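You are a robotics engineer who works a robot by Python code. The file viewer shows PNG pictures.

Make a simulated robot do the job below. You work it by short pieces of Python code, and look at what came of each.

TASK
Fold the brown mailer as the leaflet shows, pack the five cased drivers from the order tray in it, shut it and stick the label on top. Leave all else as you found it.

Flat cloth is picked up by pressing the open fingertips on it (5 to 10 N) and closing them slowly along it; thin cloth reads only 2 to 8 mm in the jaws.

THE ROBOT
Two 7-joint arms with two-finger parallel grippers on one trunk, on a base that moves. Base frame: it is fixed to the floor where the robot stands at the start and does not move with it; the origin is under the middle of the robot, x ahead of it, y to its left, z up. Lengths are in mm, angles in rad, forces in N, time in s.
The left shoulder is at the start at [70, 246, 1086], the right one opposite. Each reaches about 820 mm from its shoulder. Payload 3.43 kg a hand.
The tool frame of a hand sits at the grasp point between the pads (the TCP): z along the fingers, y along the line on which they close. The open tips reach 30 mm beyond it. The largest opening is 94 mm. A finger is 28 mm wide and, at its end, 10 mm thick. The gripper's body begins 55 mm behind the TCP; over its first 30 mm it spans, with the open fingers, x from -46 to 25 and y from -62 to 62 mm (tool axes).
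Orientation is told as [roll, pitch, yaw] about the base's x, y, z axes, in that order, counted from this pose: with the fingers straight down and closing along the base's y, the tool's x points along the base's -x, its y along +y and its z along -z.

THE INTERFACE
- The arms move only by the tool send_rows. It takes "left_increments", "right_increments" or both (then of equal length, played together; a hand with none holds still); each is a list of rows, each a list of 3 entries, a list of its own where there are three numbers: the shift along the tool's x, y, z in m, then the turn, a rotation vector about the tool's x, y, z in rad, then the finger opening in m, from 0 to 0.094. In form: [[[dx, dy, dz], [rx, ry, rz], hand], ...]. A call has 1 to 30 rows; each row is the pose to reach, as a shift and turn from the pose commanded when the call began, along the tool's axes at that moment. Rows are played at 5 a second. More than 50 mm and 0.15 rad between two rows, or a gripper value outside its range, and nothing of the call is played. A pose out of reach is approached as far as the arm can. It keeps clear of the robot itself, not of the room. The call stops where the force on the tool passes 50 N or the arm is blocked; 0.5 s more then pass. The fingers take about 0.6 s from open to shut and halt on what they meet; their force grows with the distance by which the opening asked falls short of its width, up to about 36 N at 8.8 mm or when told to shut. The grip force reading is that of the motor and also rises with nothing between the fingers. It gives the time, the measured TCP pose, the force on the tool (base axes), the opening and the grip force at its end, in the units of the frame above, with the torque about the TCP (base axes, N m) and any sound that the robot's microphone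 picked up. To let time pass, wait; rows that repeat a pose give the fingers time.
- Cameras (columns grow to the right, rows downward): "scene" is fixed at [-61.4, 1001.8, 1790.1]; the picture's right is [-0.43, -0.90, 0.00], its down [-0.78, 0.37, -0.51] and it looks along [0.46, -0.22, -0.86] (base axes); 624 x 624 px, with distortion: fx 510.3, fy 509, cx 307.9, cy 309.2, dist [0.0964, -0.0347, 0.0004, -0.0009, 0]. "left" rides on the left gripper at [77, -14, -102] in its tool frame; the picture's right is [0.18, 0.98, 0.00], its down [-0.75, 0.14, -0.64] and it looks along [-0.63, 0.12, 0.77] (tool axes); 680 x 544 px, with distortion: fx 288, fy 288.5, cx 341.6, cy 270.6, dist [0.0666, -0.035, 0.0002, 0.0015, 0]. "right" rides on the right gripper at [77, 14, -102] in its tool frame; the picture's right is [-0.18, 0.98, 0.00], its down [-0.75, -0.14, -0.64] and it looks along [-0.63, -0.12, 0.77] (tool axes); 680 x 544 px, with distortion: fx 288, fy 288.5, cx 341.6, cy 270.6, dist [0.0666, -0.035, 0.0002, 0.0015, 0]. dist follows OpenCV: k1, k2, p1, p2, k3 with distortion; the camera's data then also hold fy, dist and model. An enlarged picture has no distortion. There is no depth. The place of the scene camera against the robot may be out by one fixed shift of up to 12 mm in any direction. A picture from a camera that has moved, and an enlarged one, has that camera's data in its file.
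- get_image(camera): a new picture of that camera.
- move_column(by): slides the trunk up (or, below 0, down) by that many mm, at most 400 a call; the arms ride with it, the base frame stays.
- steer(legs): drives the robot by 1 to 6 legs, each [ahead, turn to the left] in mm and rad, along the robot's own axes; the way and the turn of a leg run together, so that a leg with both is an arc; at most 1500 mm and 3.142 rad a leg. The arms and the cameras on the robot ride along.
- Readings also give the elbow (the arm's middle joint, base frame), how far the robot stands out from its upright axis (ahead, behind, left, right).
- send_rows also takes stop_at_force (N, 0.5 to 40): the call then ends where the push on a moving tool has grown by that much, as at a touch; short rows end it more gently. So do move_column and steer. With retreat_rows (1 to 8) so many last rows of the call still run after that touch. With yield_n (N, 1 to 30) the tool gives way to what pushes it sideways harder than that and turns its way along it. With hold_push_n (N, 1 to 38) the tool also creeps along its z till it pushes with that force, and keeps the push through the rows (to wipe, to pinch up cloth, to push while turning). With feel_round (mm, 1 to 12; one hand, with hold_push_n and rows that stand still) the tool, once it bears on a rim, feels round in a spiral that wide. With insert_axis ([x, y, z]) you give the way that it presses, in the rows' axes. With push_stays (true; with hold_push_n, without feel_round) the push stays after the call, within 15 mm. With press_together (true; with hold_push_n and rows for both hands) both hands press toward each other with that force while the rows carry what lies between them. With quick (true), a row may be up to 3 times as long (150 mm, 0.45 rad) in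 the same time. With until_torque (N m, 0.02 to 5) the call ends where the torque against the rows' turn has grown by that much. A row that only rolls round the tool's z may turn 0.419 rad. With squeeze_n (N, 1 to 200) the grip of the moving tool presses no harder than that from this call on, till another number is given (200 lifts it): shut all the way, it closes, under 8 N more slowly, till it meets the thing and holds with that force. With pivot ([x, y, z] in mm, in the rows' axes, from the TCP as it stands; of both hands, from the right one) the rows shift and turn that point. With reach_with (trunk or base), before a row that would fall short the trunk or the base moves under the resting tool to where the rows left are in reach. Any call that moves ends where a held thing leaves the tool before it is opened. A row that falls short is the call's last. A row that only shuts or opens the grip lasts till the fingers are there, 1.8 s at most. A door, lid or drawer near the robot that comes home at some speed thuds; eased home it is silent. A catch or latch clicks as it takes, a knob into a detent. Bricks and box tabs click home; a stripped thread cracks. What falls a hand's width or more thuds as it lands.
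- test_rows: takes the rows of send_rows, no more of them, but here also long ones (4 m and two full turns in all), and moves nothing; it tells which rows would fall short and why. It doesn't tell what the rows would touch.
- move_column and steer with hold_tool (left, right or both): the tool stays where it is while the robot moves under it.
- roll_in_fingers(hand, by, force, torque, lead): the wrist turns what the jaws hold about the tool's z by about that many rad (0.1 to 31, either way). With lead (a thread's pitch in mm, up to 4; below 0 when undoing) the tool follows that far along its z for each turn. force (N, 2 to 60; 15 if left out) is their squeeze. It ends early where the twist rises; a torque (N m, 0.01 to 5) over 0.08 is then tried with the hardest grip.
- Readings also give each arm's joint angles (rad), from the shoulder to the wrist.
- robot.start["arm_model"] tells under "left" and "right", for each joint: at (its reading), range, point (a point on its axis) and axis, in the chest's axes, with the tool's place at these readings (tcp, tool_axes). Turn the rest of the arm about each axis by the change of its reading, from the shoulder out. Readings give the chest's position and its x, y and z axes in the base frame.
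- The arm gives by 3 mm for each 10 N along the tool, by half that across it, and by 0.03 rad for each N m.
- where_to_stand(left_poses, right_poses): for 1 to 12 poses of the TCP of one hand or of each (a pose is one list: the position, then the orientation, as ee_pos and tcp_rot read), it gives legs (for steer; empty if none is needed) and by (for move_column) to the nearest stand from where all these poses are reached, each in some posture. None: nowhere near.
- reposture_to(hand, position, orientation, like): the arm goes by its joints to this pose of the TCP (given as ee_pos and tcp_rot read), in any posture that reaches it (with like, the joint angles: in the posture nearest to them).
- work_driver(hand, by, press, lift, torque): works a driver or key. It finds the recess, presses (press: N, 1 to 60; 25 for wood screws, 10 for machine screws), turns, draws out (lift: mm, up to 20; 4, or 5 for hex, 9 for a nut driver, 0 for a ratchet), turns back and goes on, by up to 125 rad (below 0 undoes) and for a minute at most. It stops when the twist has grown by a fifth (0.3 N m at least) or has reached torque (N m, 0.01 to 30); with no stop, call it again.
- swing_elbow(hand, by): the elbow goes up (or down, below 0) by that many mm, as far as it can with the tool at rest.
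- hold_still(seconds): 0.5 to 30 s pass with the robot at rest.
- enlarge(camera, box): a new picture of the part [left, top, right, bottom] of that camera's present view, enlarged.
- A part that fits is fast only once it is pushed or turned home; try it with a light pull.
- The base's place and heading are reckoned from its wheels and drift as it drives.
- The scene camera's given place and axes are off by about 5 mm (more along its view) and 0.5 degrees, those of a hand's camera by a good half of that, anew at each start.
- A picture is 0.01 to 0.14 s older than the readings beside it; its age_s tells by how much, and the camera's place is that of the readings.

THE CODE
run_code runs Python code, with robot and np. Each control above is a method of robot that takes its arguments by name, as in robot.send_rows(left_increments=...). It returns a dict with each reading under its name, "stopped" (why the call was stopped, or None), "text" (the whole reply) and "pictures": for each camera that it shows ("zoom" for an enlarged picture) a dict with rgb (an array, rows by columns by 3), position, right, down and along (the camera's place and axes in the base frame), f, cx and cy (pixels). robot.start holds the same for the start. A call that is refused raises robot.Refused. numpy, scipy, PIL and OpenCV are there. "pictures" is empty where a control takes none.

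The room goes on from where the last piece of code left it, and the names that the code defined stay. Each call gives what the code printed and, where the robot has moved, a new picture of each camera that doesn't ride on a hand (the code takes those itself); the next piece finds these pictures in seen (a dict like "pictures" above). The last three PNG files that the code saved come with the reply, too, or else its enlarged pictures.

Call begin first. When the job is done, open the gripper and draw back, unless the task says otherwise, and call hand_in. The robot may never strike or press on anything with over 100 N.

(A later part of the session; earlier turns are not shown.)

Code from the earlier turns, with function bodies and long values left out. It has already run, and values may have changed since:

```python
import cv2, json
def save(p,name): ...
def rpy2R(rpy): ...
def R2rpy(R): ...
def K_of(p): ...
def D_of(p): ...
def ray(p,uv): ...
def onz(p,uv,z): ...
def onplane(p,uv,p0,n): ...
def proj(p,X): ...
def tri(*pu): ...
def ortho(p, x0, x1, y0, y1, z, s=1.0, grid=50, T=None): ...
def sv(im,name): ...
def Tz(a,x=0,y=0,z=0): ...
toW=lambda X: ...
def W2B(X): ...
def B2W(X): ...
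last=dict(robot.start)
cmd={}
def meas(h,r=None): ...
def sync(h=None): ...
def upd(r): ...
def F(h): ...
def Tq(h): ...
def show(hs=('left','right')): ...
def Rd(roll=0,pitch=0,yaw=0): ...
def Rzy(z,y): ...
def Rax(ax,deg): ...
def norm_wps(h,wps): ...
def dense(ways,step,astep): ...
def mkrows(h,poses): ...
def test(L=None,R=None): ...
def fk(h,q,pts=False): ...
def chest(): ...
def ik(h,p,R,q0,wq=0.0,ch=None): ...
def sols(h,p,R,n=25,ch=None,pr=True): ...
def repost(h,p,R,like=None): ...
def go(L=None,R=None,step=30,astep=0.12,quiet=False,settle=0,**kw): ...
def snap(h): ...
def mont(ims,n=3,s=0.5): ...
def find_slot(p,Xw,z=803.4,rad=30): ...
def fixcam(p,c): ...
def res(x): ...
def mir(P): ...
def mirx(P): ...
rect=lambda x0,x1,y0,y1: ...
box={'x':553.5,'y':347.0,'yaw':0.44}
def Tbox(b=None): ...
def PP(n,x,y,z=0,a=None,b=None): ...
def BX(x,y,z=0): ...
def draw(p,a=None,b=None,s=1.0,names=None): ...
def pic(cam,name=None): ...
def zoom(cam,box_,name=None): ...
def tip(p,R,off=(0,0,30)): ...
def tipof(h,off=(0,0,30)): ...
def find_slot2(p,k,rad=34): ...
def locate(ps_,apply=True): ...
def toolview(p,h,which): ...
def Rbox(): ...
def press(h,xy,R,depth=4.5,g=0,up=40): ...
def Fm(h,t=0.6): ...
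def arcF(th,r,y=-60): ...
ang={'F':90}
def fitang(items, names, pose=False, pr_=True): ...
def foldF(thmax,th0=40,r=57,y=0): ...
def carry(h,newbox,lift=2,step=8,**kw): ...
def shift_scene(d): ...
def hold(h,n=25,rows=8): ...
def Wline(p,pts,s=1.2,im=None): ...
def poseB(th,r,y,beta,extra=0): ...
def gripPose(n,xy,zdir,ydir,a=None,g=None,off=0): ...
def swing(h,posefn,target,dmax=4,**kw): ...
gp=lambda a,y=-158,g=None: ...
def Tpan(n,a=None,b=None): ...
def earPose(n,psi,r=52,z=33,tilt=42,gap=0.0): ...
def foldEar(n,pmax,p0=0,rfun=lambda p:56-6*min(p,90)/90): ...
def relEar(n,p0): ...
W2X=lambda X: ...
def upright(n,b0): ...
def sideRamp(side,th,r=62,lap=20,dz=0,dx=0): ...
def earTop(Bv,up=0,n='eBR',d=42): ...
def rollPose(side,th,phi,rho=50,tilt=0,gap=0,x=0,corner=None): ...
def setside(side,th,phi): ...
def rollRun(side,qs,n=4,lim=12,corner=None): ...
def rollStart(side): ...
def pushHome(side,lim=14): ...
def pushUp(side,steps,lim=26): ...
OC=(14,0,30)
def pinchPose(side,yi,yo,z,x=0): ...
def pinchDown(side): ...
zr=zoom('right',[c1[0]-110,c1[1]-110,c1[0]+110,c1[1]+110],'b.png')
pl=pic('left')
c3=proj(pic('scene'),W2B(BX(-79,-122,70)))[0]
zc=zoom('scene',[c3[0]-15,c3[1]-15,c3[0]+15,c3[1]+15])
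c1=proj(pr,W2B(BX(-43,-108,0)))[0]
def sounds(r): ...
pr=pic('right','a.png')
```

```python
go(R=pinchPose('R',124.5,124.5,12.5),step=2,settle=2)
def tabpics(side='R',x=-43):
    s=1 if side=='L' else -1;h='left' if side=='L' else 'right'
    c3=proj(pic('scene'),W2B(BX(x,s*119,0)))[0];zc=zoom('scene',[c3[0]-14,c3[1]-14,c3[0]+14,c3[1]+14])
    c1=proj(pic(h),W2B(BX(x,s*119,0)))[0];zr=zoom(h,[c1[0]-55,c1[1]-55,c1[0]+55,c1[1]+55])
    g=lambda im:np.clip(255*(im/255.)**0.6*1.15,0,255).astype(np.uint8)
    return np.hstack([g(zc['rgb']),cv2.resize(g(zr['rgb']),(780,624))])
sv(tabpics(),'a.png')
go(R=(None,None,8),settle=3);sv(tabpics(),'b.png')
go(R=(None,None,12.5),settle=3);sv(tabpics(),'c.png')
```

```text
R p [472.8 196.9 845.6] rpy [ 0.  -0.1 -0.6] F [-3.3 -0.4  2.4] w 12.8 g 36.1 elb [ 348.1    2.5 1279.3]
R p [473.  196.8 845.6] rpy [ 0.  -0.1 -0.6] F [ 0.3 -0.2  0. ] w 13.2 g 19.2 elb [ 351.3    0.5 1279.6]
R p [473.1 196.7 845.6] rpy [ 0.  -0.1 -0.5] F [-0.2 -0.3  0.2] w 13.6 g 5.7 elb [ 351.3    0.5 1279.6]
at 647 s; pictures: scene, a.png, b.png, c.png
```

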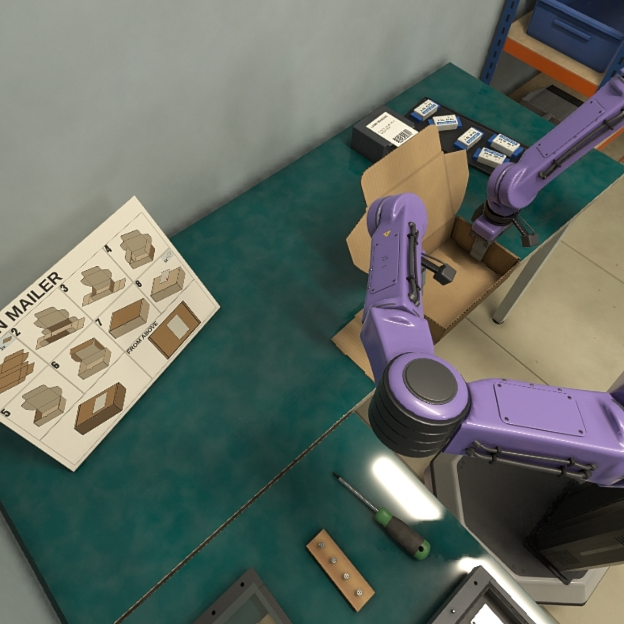

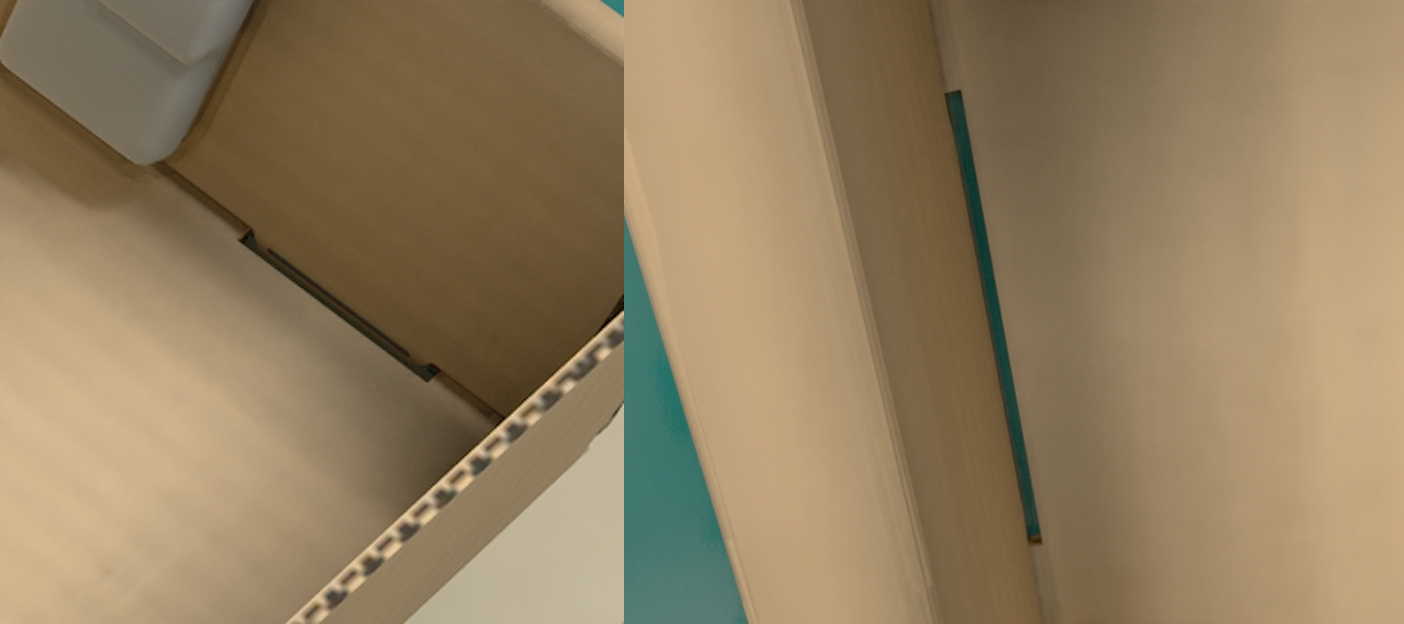

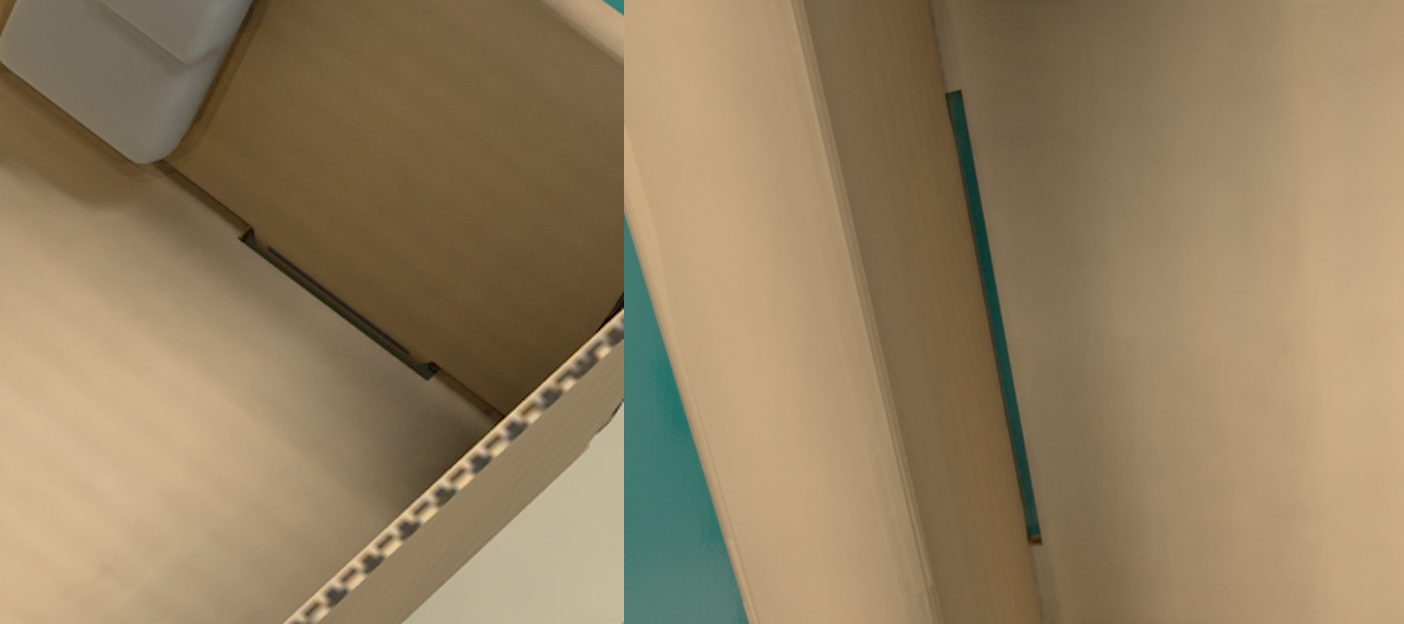

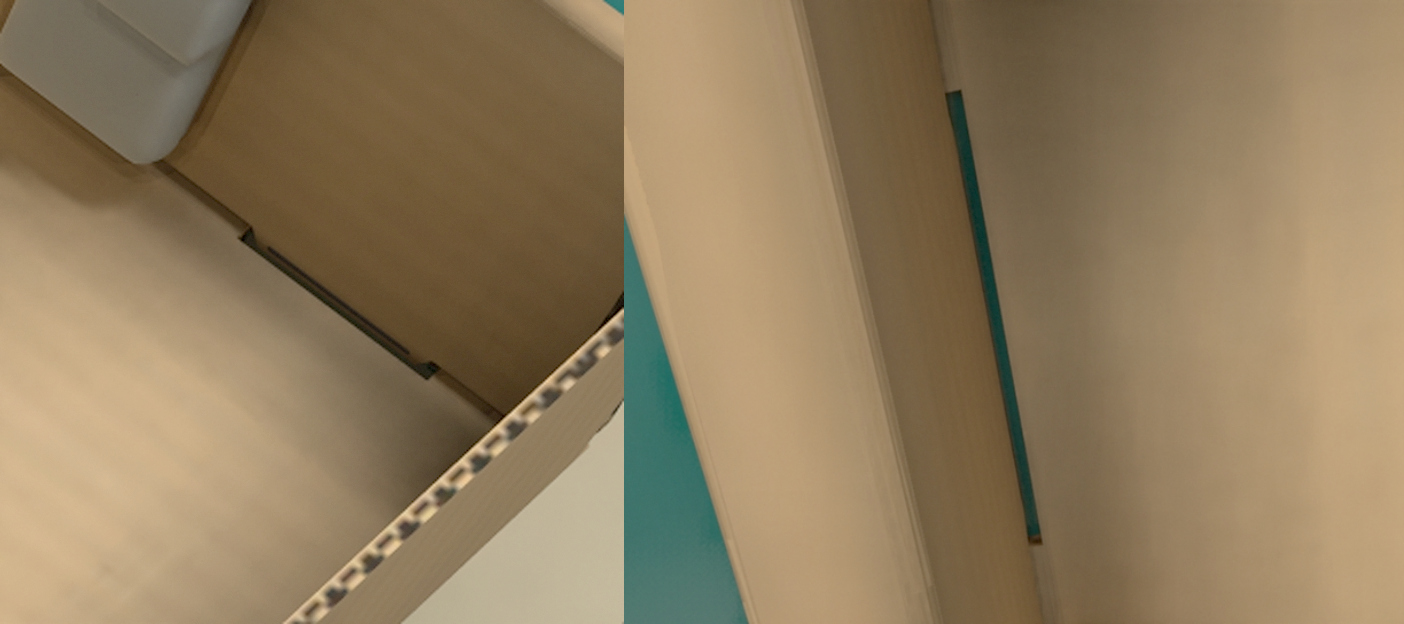

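```python
pl=pic('left');zs=zoom('scene',[400,200,540,340])
pR=meas('right')[0];print(W2X(pR));box['y']+=W2X(pR)[1]+123.8;box['x']=473.5;print(box)
go(R=(None,None,19),settle=2,quiet=True)
go(R=pinchPose('R',113,132,12,x=-46),step=6,settle=1,quiet=True)
go(R=pinchPose('R',117.8,129.8,12,x=-46),settle=3)
def topPress(side,z,x=50):
    s=1 if side=='L' else -1
    R=Rbox()@Rax([1,0,0],s*20)@Rd(0,0,s*90)
    return (tip(BX(x,s*118.5,z),R),R,0)
test(L=[(tip(BX(30,30,170),Rd(0,0,-60)),Rd(0,0,-60),0),topPress('R',120),topPress('R',72)])
go(L=[(tip(BX(20,40,160),Rd(0,0,-80)),Rd(0,0,-80),0),topPress('R',120),topPress('R',86)],step=20,settle=2)
pl=pic('left');sv(draw(pl,s=1.2),'a.png')
```

```text
[  -0.9 -126.6   43. ]
{'x': 473.5, 'y': np.float64(320.5258463220043), 'yaw': np.float64(-0.7608826128506185)}
R p [427.  195.1 844.2] rpy [ 0.  -0.1 -0.5] F [ 0.5 -0.2  0.1] w 13.5 g 7.0 elb [ 344.3    5.3 1302.3]
left hand would fall short: row 2, 3 (row 2: the arm would meet the other arm; short by 34.0 mm and 0.14 rad; another posture of the arm reaches the last pose; with reach_with the robot looks for a place from which the rows are in reach)
>> left hand out of reach, approached as far as the arm can: row 20 (row 20: the arm would meet the other arm; short by 22.0 mm and 0.052 rad)
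L p [519.4 233.3 953.5] rpy [ -0.6 -17.2 -89.1] F [-0.3 -0.7 -0.4] w 0.0 g 24.6 elb [ 357.8  583.1 1147.7]
at 655 s; pictures: scene, a.png
```

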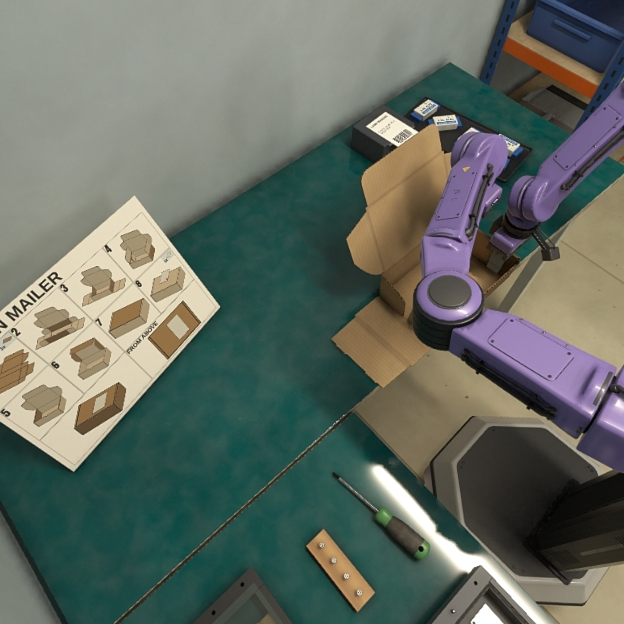

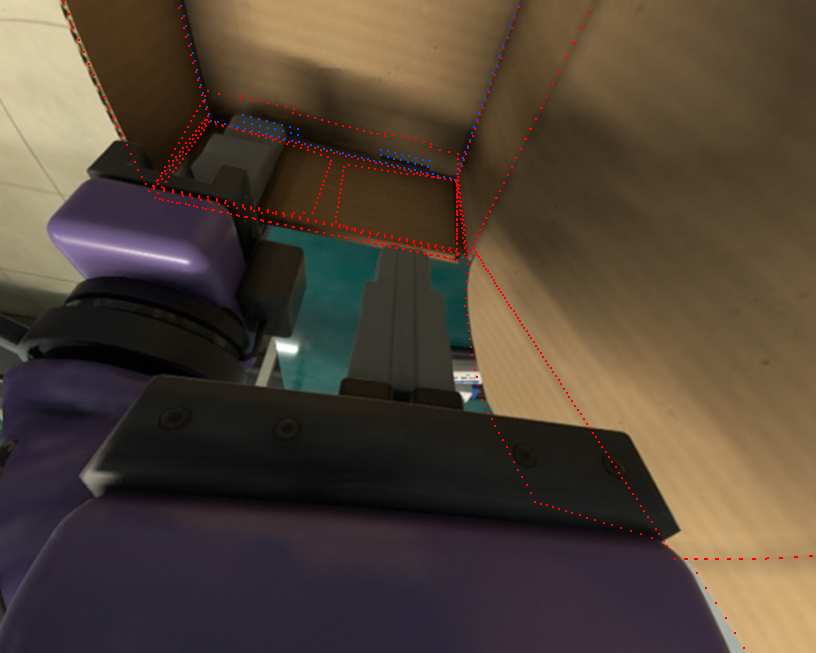

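```python
def topPress(side,z,x=56,tilt=32,pitch=0):
    s=1 if side=='L' else -1
    R=Rbox()@Rax([0,1,0],pitch)@Rax([1,0,0],s*tilt)@Rd(0,0,s*90)
    return (tip(BX(x,s*118.5,z),R),R,0)
for tl,pt in ((28,0),(35,0),(42,0),(25,8),(32,8)):
    print(tl,pt,end=' ');test(L=[topPress('R',100,tilt=tl,pitch=pt),topPress('R',70,tilt=tl,pitch=pt)])
```

```text
28 0 every row is in reach
35 0 every row is in reach
42 0 every row is in reach
25 8 every row is in reach
32 8 every row is in reach
at 655 s; pictures: scene
```

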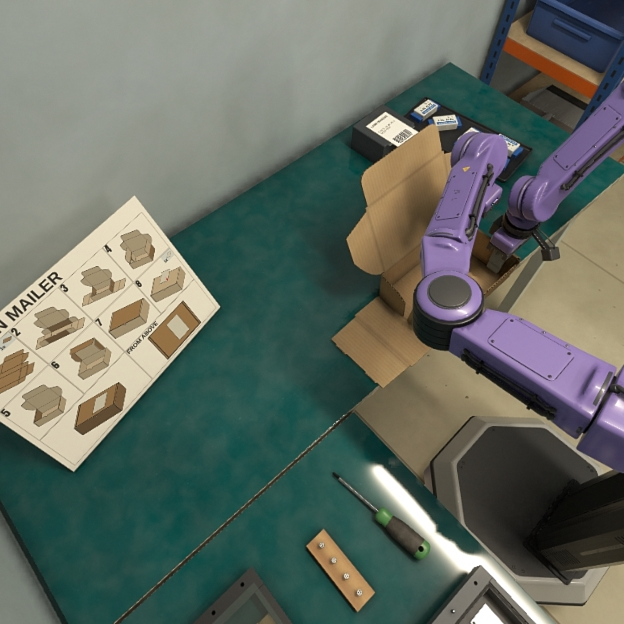

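```python
go(L=[topPress('R',105,tilt=28),topPress('R',84,tilt=28)],step=10,settle=2)
def pressTop(side,z0=82,lim=24):
    k='L' if side=='R' else 'R';h='left' if k=='L' else 'right';o='right' if k=='L' else 'left'
    for z in np.arange(z0,60,-1.5):
        r=go(**{k:topPress(side,z,tilt=28)},quiet=True,settle=2);print(z,W2X(tipof(h)),F(h),F(o),last[o+'_width'],last[o+'_grasp_force'],sounds(r))
        if F(h)[2]>lim or r['stopped'] or sounds(r): break
pressTop('R')
pl=pic('left');c1=proj(pl,W2B(BX(43,-119,0)))[0];z=zoom('left',[c1[0]-55,c1[1]-45,c1[0]+55,c1[1]+45]);sv(np.clip(255*(z['rgb']/255.)**0.6*1.15,0,255).astype(np.uint8),'a.png');save(pl,'b.png')
```

```text
L p [527.7 214.8 914.1] rpy [  0.2 -28.2 -91.1] F [ 0.1 -0.  -0.7] w 0.0 g 25.2 elb [ 347.4  587.7 1112.7]
82.0 [  56.1 -119.4   83.2] [-0.2 -0.3  0.6] [-0.6 -0.9  0.8] 13.5 7.1 []
80.5 [  57.4 -118.9   81.3] [ 0.3 -0.2  0.7] [ 1.  -0.1  0.8] 13.5 6.3 []
79.0 [  57.9 -120.    80.7] [-0.1  0.3  0.1] [ 0.1 -0.3  0.5] 13.5 7.5 []
77.5 [  56.6 -119.5   78.7] [0.6 0.4 0. ] [-0.4 -1.   0.7] 13.5 7.3 []
76.0 [  56.4 -119.7   77.1] [-0.2 -0.8 -0.1] [ 0.2 -0.6  0.7] 13.5 7.2 []
74.5 [  56.7 -119.3   75.2] [-0.4 -0.2  2. ] [ 0.8 -0.2  0.4] 13.5 6.9 []
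73.0 [  56.7 -119.3   75.1] [-0.6  0.7  4.1] [ 0.9 -0.8  0.2] 13.5 7.1 []
71.5 [  56.8 -119.2   74.9] [-0.5  0.4  6. ] [ 2.3 -0.8 -0.2] 13.5 6.9 []
70.0 [  56.7 -119.1   74.8] [ 1.3 -0.8  7.6] [ 0.7  0.1 -0.4] 13.6 7.3 []
68.5 [  57.2 -118.5   74.6] [ 1.6 -1.8  9.1] [ 1.8 -0.5  0.4] 13.6 7.3 []
67.0 [  57.2 -118.3   74.1] [ 1.1  0.2 13.5] [ 2.3 -0.6  0.5] 13.4 8.1 []
65.5 [  55.7 -120.    74.8] [ 1.8  0.5 13.7] [ 2.8 -0.8 -0.1] 13.4 7.4 []
>> heard: click, click
64.0 [  55.8 -119.9   74.6] [-0.8  1.4 17.7] [ 4.2 -0.4 -0.5] 13.4 7.8 ['heard: click, click']
at 666 s; pictures: scene, a.png, b.png
```

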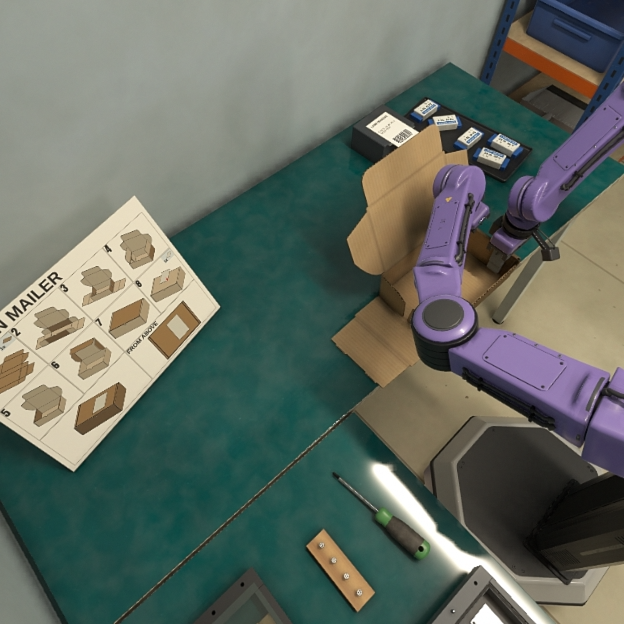

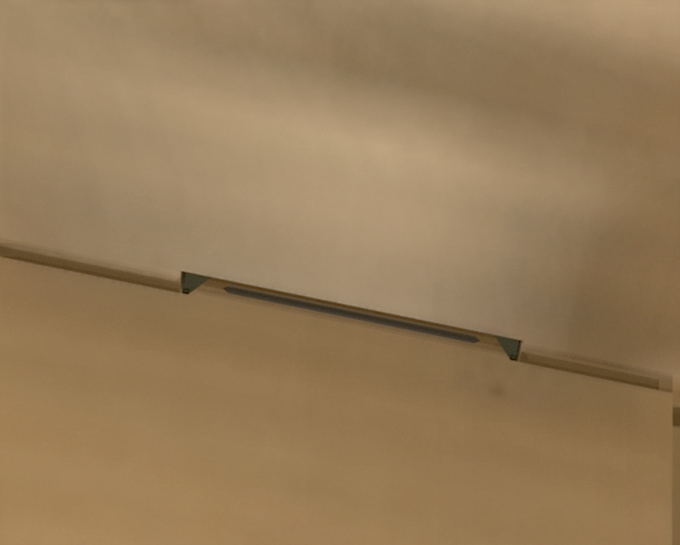

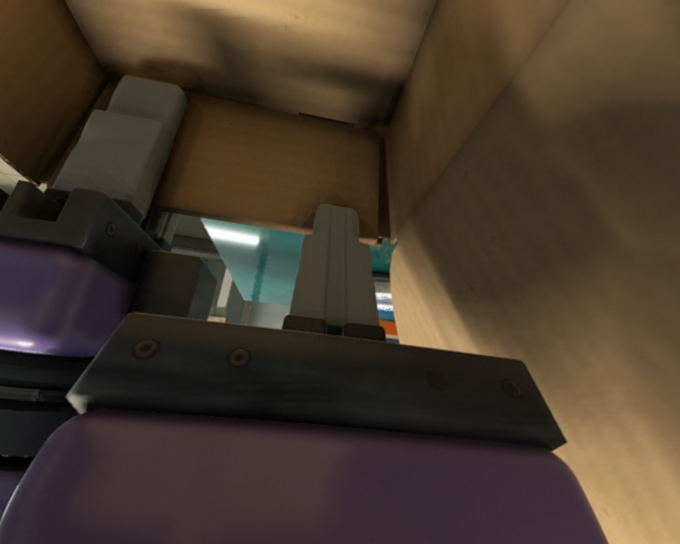

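```python
r=go(L=topPress('R',61,tilt=28),settle=3,step=1.5)
r=go(R=(None,None,17),settle=3);r=go(R=(None,None,30),settle=2,quiet=True)
go(L=[topPress('R',76,tilt=28),topPress('R',100,tilt=28)],step=4,settle=1)
go(L=(tip(BX(10,10,130),Rd(0,-15,-90)),Rd(0,-15,-90),94),R=(cmd['right'][0]+[0,0,100],None),step=15,settle=2,quiet=True)
setside('R',90,180)
pl=pic('left');c1=proj(pl,W2B(BX(0,-119,10)))[0];z=zoom('left',[c1[0]-110,c1[1]-88,c1[0]+110,c1[1]+88]);sv(np.clip(255*(z['rgb']/255.)**0.6*1.15,0,255).astype(np.uint8),'a.png');sv(draw(pl,s=1.2),'b.png')
```

```text
L p [527.6 214.6 903.2] rpy [  0.5 -29.3 -91. ] F [ 1.   0.9 23.7] w 0.0 g 24.5 elb [ 346.5  581.2 1102.9]
R p [428.2 194.6 843.7] rpy [-0.1 -0.1 -0.8] F [ 0.3 -0.9  0. ] w 16.7 g 0.0 elb [ 346.2    4.5 1296.7]
L p [526.  215.  930.4] rpy [  0.3 -28.1 -91.1] F [ 0.3  0.1 -0.4] w 0.0 g 24.8 elb [ 350.   587.  1124.1]
at 676 s; pictures: scene, a.png, b.png
```

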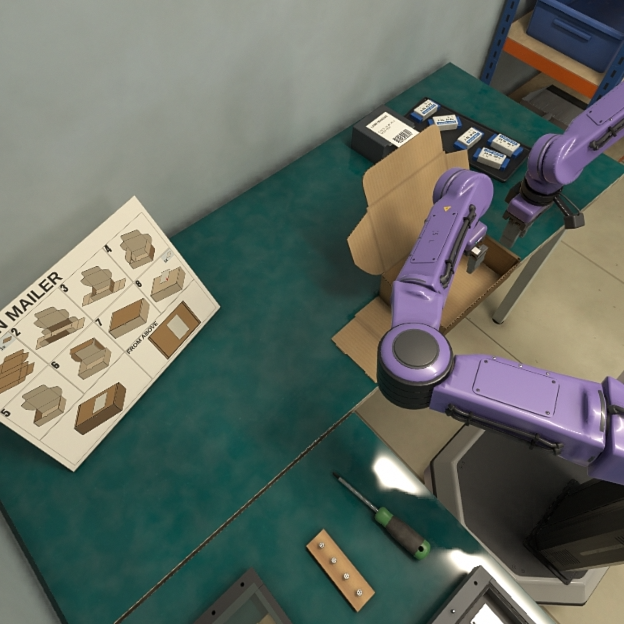

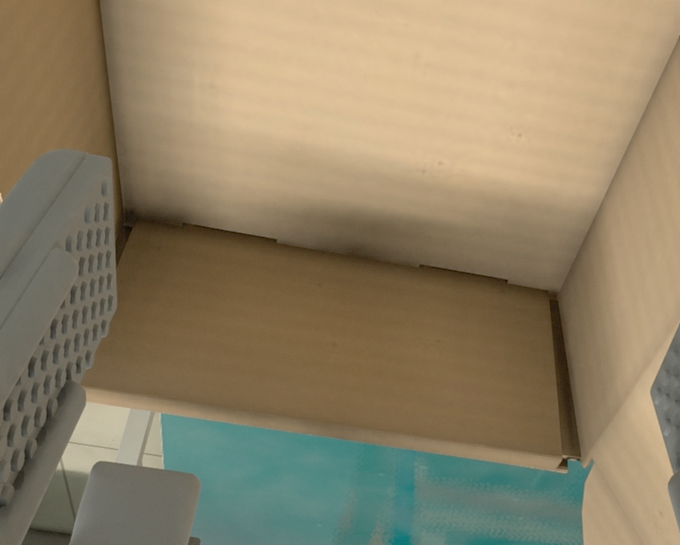

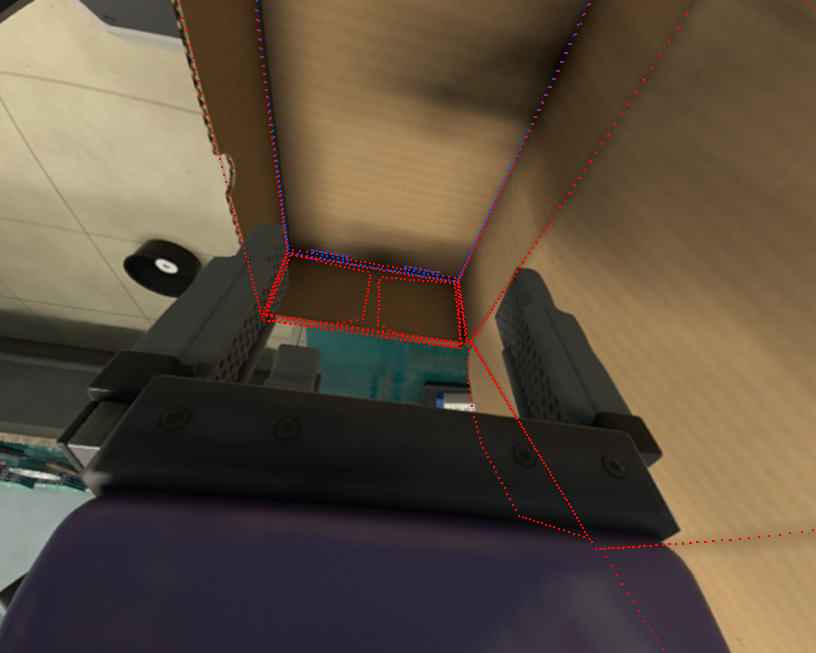

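```python
R_=Rd(0,12,0);go(L=[(tip(BX(0,60,160),Rd(0,0,-50)),Rd(0,0,-50)),([470,440,980],R_,94)],R=([470,220,980],R_,94),settle=3,quiet=True)
pl=pic('left');pr=pic('right');locate([pl,pr]);ang.update(F=86,B=86);sv(draw(pl,s=1.2),'a.png');sv(draw(pr,s=1.2),'b.png')
```

```text
box [473.2 316.6  -0.9] [2, 3, 2] res 1.9
at 680 s; pictures: scene, a.png, b.png
```

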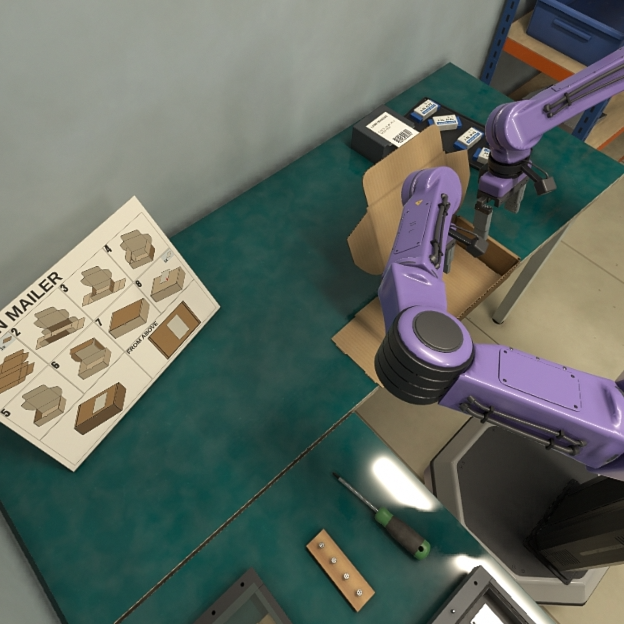

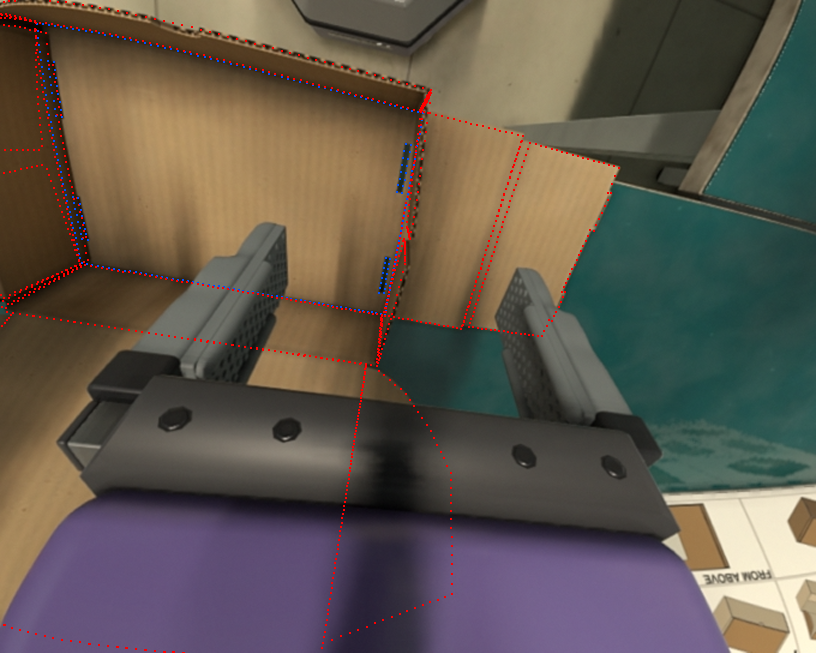

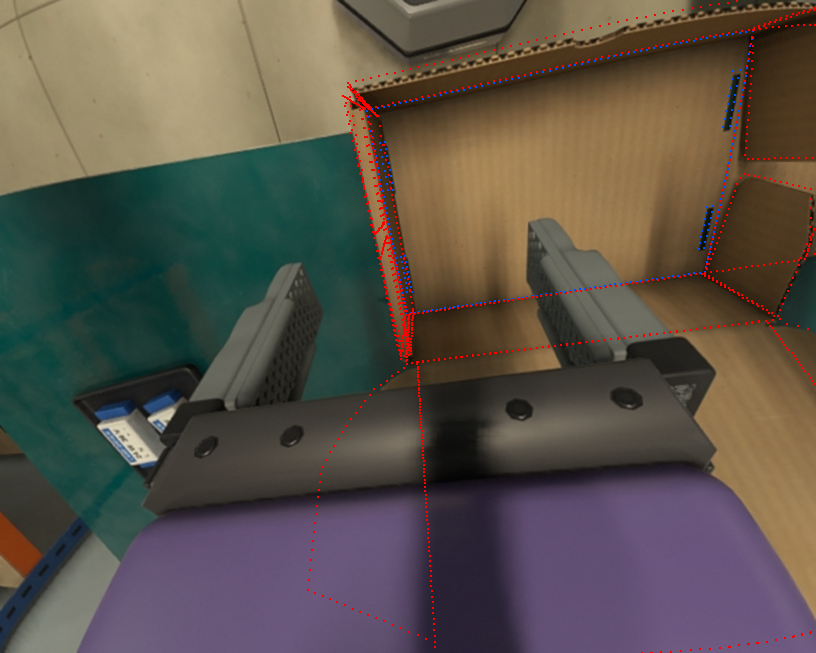

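```python
RR=Rbox()@Rd(0,0,90);ang.update(F=87,B=86)
go(L=(tip(BX(0,200,140),Rd(-30,0,0)),Rd(-30,0,0),0),R=(tip(BX(5,-56,120),RR),RR,70),quiet=True)
press('right',(5,-56),RR,depth=4,g=70,up=60);hold('right',16)
for n in ('eBL','eFL'):
    go(L=[earPose(n,85,r=52,z=70,gap=45),earPose(n,85,r=50,gap=14)],step=15,quiet=True)
    foldEar(n,139,p0=85);relEar(n,139);ang[n]=90
go(L=(tip(BX(10,135,140),Rd(0,0,0)),Rd(0,0,0),94),settle=2,quiet=True)
pl=pic('left');locate([pl]);sv(draw(pl,s=1.2),'a.png')
```

```text
R p [479. 258. 833.] rpy [-0.1  0.1 89. ] F [-1.3 -1.9 12.9] w 69.2 g 0.0 elb [ 358.3    0.2 1197.8]
hold right [-1.3 -4.1 15.8] None
95 [ 0.3  0.  -0.4] | 112 [0.6 0.4 0.4] | 139 [-0.2  2.2  0.5] | 
95 [-0.6  0.7 -0.1] | 112 [0.9 0.6 0.4] | 139 [0.8 3.1 0.2] | 
slots []
at 710 s; pictures: scene, a.png
```

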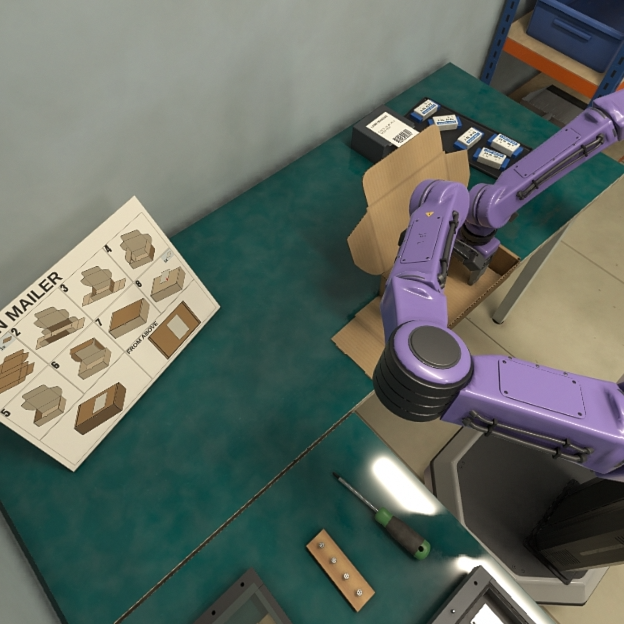

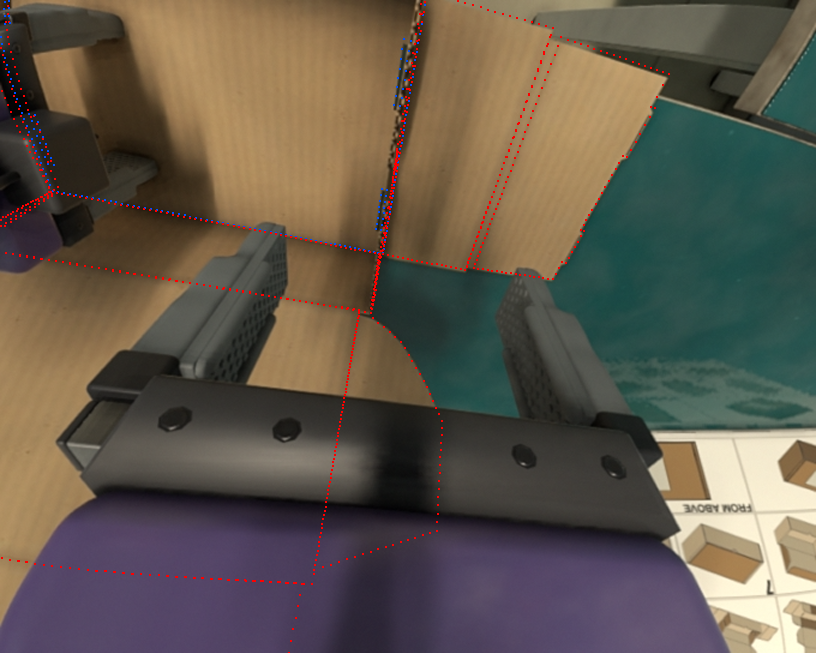

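```python
print(W2X(B2W(onz(pl,np.array((660,96))/1.2,801.4))))
go(L=[(tip(BX(-60,200,100),Rd(0,-15,0)),Rd(0,-15,0),0),sideRamp('L',0,dz=50,dx=-15),sideRamp('L',0,dz=15,dx=-32),sideRamp('L',0,dz=-5,dx=-25,lap=14)],step=15,settle=1)
go(L=[sideRamp('L',0,dz=-5,lap=14)],step=5,settle=1)
a=0
for b in (15,35,50,65,78,88):
    go(L=[sideRamp('L',t,lap=14) for t in np.linspace(a,b,4)[0 if a==0 else 1:]],step=6,quiet=True);a=b;print(b,F('left'),F('right'))
    if np.linalg.norm(F('left'))>10: break
ang['SL']=a;pl=pic('left');sv(draw(pl,s=1.2),'a.png')
```

```text
[-64.4 284.   -1.2]
L p [347.7 514.2 798.1] rpy [ -0.  -45.1  -0.9] F [0.9 0.3 0.5] w 0.0 g 27.8 elb [ 276.9  763.8 1149.9]
L p [372.1 513.3 797.7] rpy [ -0.  -45.1  -0.9] F [-0.1  0.3 -0.8] w 0.0 g 27.6 elb [ 284.4  756.6 1162.6]
15 [-1.6 -0.1 -1.6] [ 0.5 -3.9 15.8]
35 [-1.5  3.  -1.4] [ 0.  -4.8 15.9]
50 [-2.4  2.3 -0.7] [ 1.3 -4.1 15.5]
65 [-2.4  1.9 -0.4] [ 1.7 -4.  15.3]
78 [-1.1  2.9  0.6] [ 0.1 -3.5 16.2]
88 [0.1 2.5 1.6] [ 1.6 -3.6 15. ]
at 723 s; pictures: scene, a.png
```

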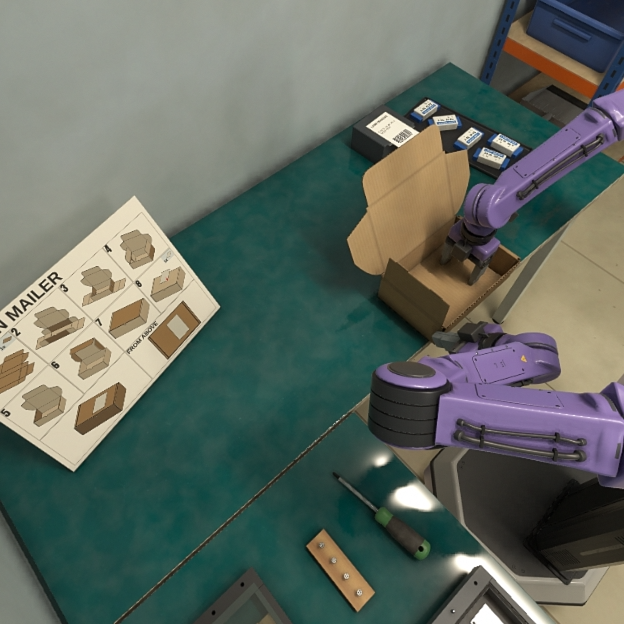

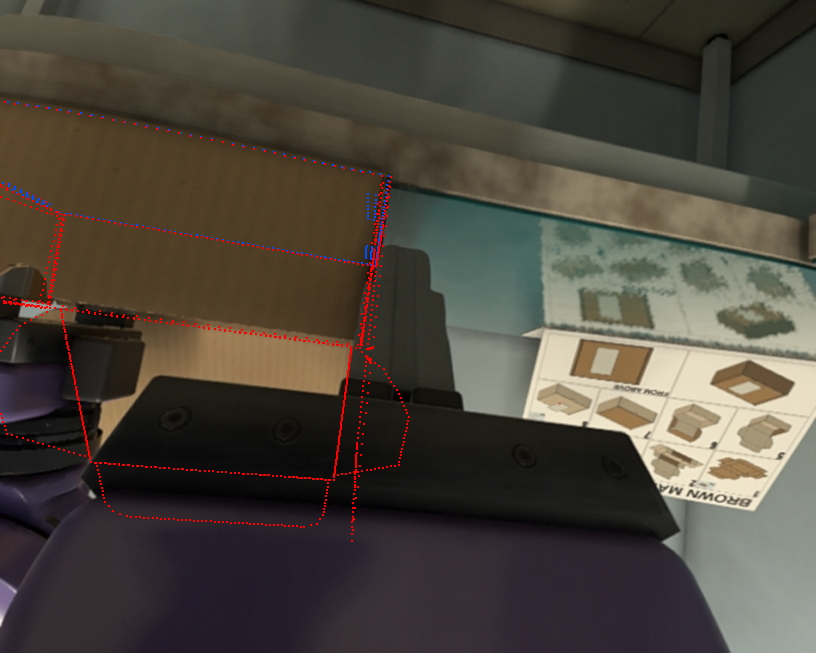

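```python
go(L=[sideRamp('L',t,lap=14) for t in np.linspace(88,40,7)[1:]]+[sideRamp('L',40,dx=-30,lap=14)],step=10,quiet=True)
t0=tipof('left');R_=Rd(0,-12,0)
go(L=[(tip(t0+[-15,0,0],R_),R_,0),(tip(BX(-120,250,150),Rd(0,-5,-30)),Rd(0,-5,-30),0)],step=20,quiet=True)
ang['SL']=52
rollStart('L')
ok=rollRun('L',[(50,0,46,68),(65,5,48,68),(80,10,50,66),(90,20,50,62),(90,45,50,45),(90,70,50,20),(90,90,50,0)])
pl=pic('left');sv(draw(pl,s=1.2),'a.png')
```

```text
L p [477.8 570.8 897. ] rpy [  0.8 -68.2 -91.6] F [0.3 0.3 0.1] w 0.0 g 27.8 elb [ 227.8  808.1 1178.5]
(65, 5, 48, 68) [ 0.3 -0.2 -0.5] [ 0.7 -3.3 16.3]
(80, 10, 50, 66) [0.9 0.  0.8] [ 0.6 -3.6 16.8]
(90, 20, 50, 62) [-0.5  1.8 -0.6] [-0.9 -3.2 16.6]
(90, 45, 50, 45) [-0.5  1.5  1.9] [-1.5 -3.  16.4]
(90, 70, 50, 20) [-0.9  0.7  1. ] [-0.4 -3.5 15.3]
(90, 90, 50, 0) [-0.5 -1.5  1.4] [-1.3 -2.3 16.6]
at 747 s; pictures: scene, a.png
```

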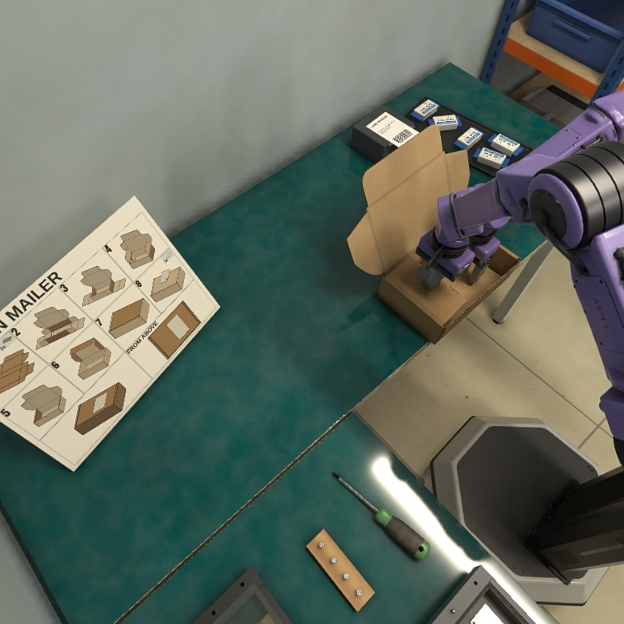

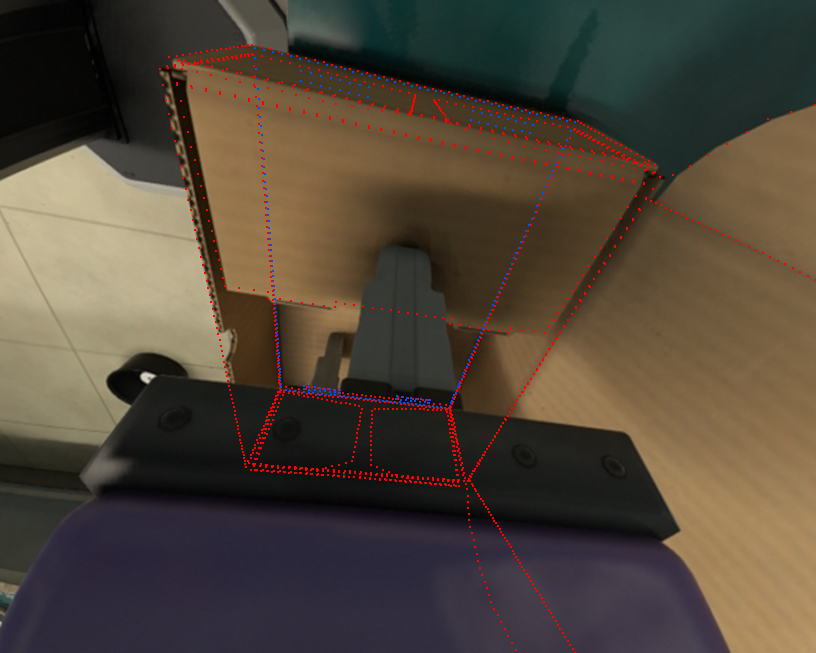

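```python
ok=rollRun('L',[(90,90,36,0),(90,110,40,-2),(90,130,45,-3),(90,150,50,-4),(90,162,52,-4),(90,165,53,-4)],corner=True,lim=9)
Rl=cmd['left'][1];print(W2X(tipof('left',OC)))
go(L=[(tip(BX(0,y,z),Rl,OC),Rl) for y,z in ((95,24),(88,28),(80,36),(74,48),(72,60),(74,80),(82,115))],step=6,quiet=True)
setside('L',90,135)
go(R=[(cmd['right'][0]+[0,0,15],None),(tip(BX(5,-70,120),RR),RR)],L=(tip(BX(0,110,140),Rd(0,0,-45)),Rd(0,0,-45)),step=15,quiet=True)
R_=Rd(0,12,0);go(L=([470,420,980],R_,94),R=([470,200,980],R_,94),settle=3,quiet=True)
pl=pic('left');pr=pic('right');sv(draw(pl,s=1.2),'a.png');sv(draw(pr,s=1.2),'b.png');print(last['left_joint angles'])
```

```text
(90, 110, 40, -2) [0.8 0.2 3.5] [-1.5 -3.  16.6]
(90, 130, 45, -3) [-1.4 -0.2  3.1] [-0.5 -2.5 16. ]
(90, 150, 50, -4) [ 0.4 -1.9  1.7] [-0.8 -1.9 15.5]
(90, 162, 52, -4) [ 0.3 -2.6  0.5] [-0.5 -1.7 16.5]
(90, 165, 53, -4) [ 0.6 -2.3  1.4] [-1.2 -1.6 16. ]
[ -0.2 102.4  26.4]
[2.436, -0.211, 0.257, 1.689, 0.358, -1.068, 0.557]
at 765 s; pictures: scene, a.png, b.png
```

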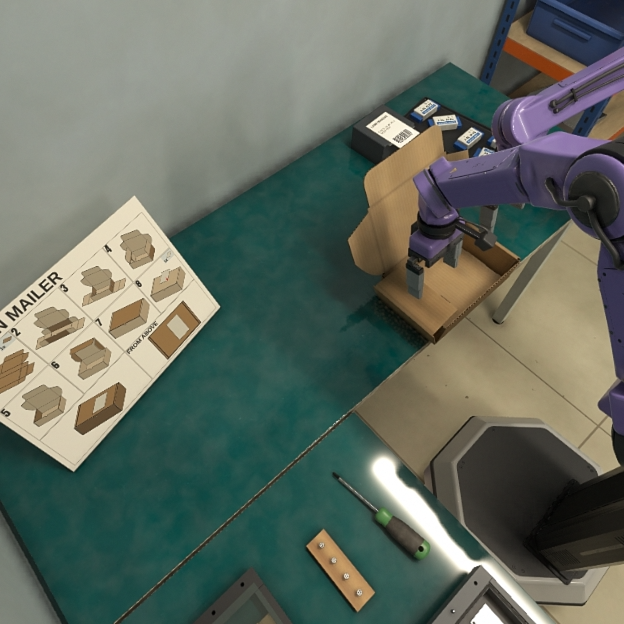

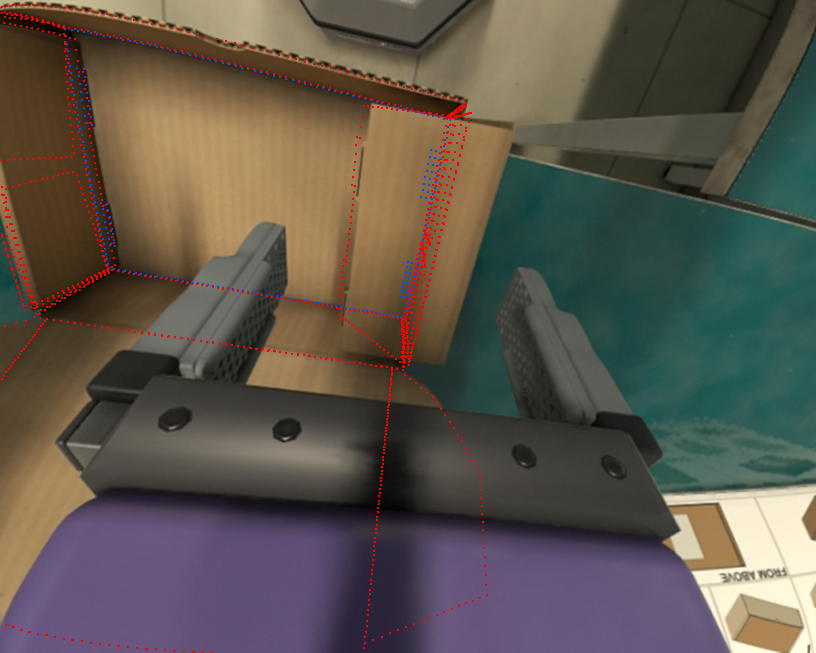

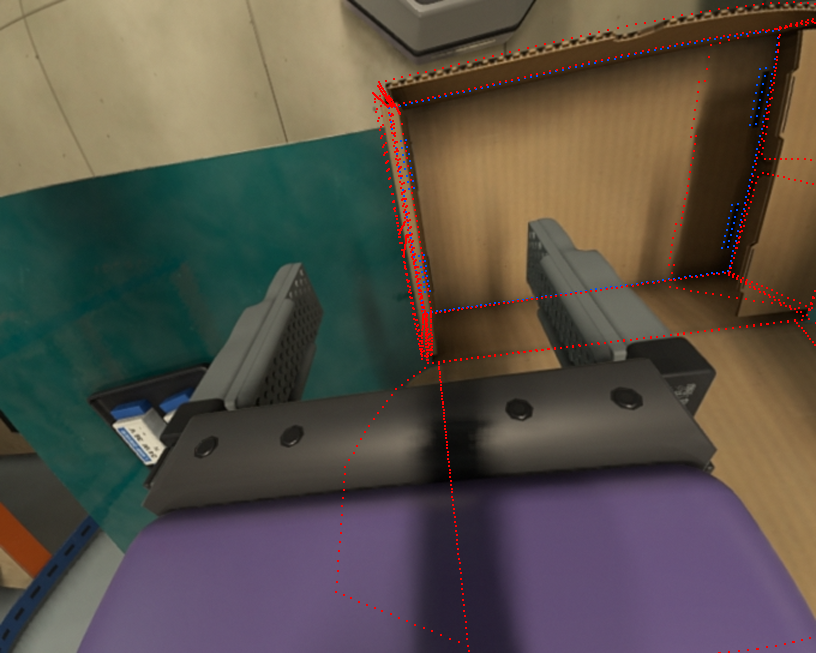

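```python
ang.update(SL=68,tL=75,IL=40)
fitang([(pl,(513/1.2,127/1.2),'SL',(-82,201)),(pl,(371/1.2,105/1.2),'IL',(-76,281)),(pl,(343/1.2,350/1.2),'IL',(76,281)),(pr,(738/1.2,314/1.2),'IL',(76,281)),(pr,(803/1.2,31/1.2),'IL',(-76,281))],['SL','IL'])
print(W2X(PP('IL',0,281)),W2X(PP('SL',0,201)))
RR=Rbox()@Rd(0,0,90)
go(L=(tip(BX(0,122,130),Rbox()@Rd()),Rbox()@Rd(),94),R=(tip(BX(5,-60,120),RR),RR,70),quiet=True)
press('right',(5,-60),RR,depth=4,g=70,up=60);hold('right',14)
pl=pic('left');sv(draw(pl,s=1.2),'a.png')
```

```text
{'SL': np.float64(67.7), 'IL': np.float64(34.2)} {'x': np.float64(473.2), 'y': np.float64(316.6), 'yaw': np.float64(-0.9)} res [ 4.  -1.7  1.1 -2.4 -1.7  0.2 -0.8  1.  -1.2 -6.8]
[ 0.  76.  78.9] [  0.  155.3  69.9]
R p [477.1 257.7 834.2] rpy [ 0.   0.1 89. ] F [-2.3 -1.7 16. ] w 69.5 g 0.0 elb [ 359.1    0.4 1202.3]
hold right [-1.5 -1.9 12.5] None
at 772 s; pictures: scene, a.png
```

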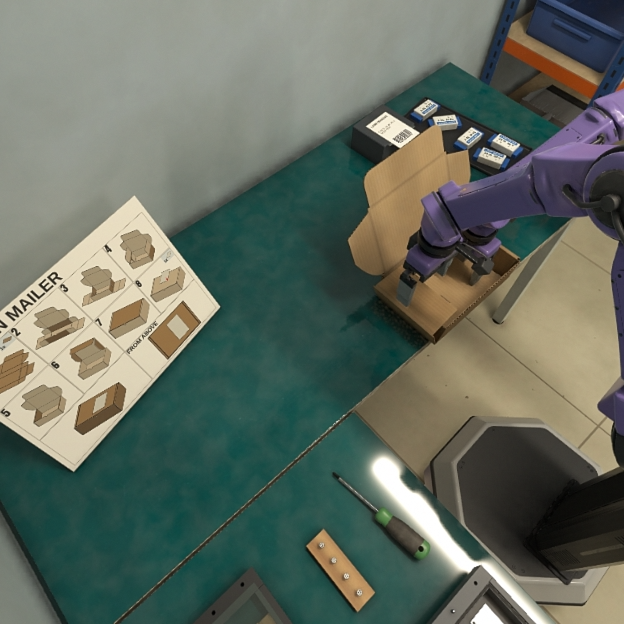

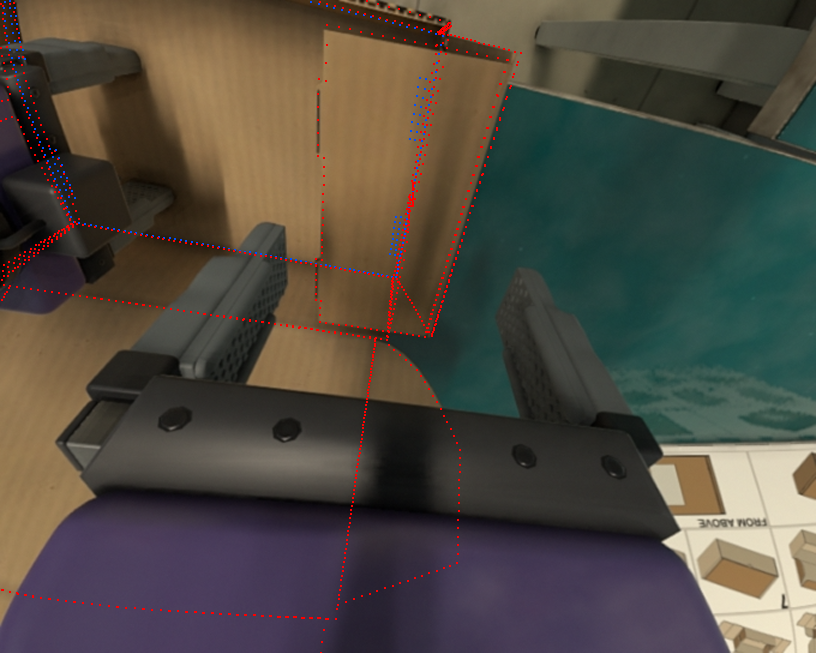

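```python
seq=[pinchPose('L',69,163,100),pinchPose('L',69,163,58),pinchPose('L',62,156,58),pinchPose('L',50,144,61),pinchPose('L',40,130,63)]
test(L=seq)
go(L=seq[:2],step=8,settle=1,squeeze_n=200)
for q in seq[2:]: go(L=q,step=4,quiet=True,settle=1);print(F('left'),F('right'))
pl=pic('left');setside('L',90,112);sv(draw(pl,s=1.2),'a.png')
```

```text
every row is in reach
L p [473.2 431.1 891.2] rpy [-0.3 -0.2 -0.9] F [ 0.   0.7 -0.2] w 93.8 g 0.1 elb [ 303.5  489.9 1362.4]
[ 0.1  0.3 -0.1] [-1.2 -2.  14.3]
[-1.2  0.4  0. ] [-2.  -1.3 13.9]
[1.  2.  0.5] [-1.3 -2.  13.4]
at 779 s; pictures: scene, a.png
```

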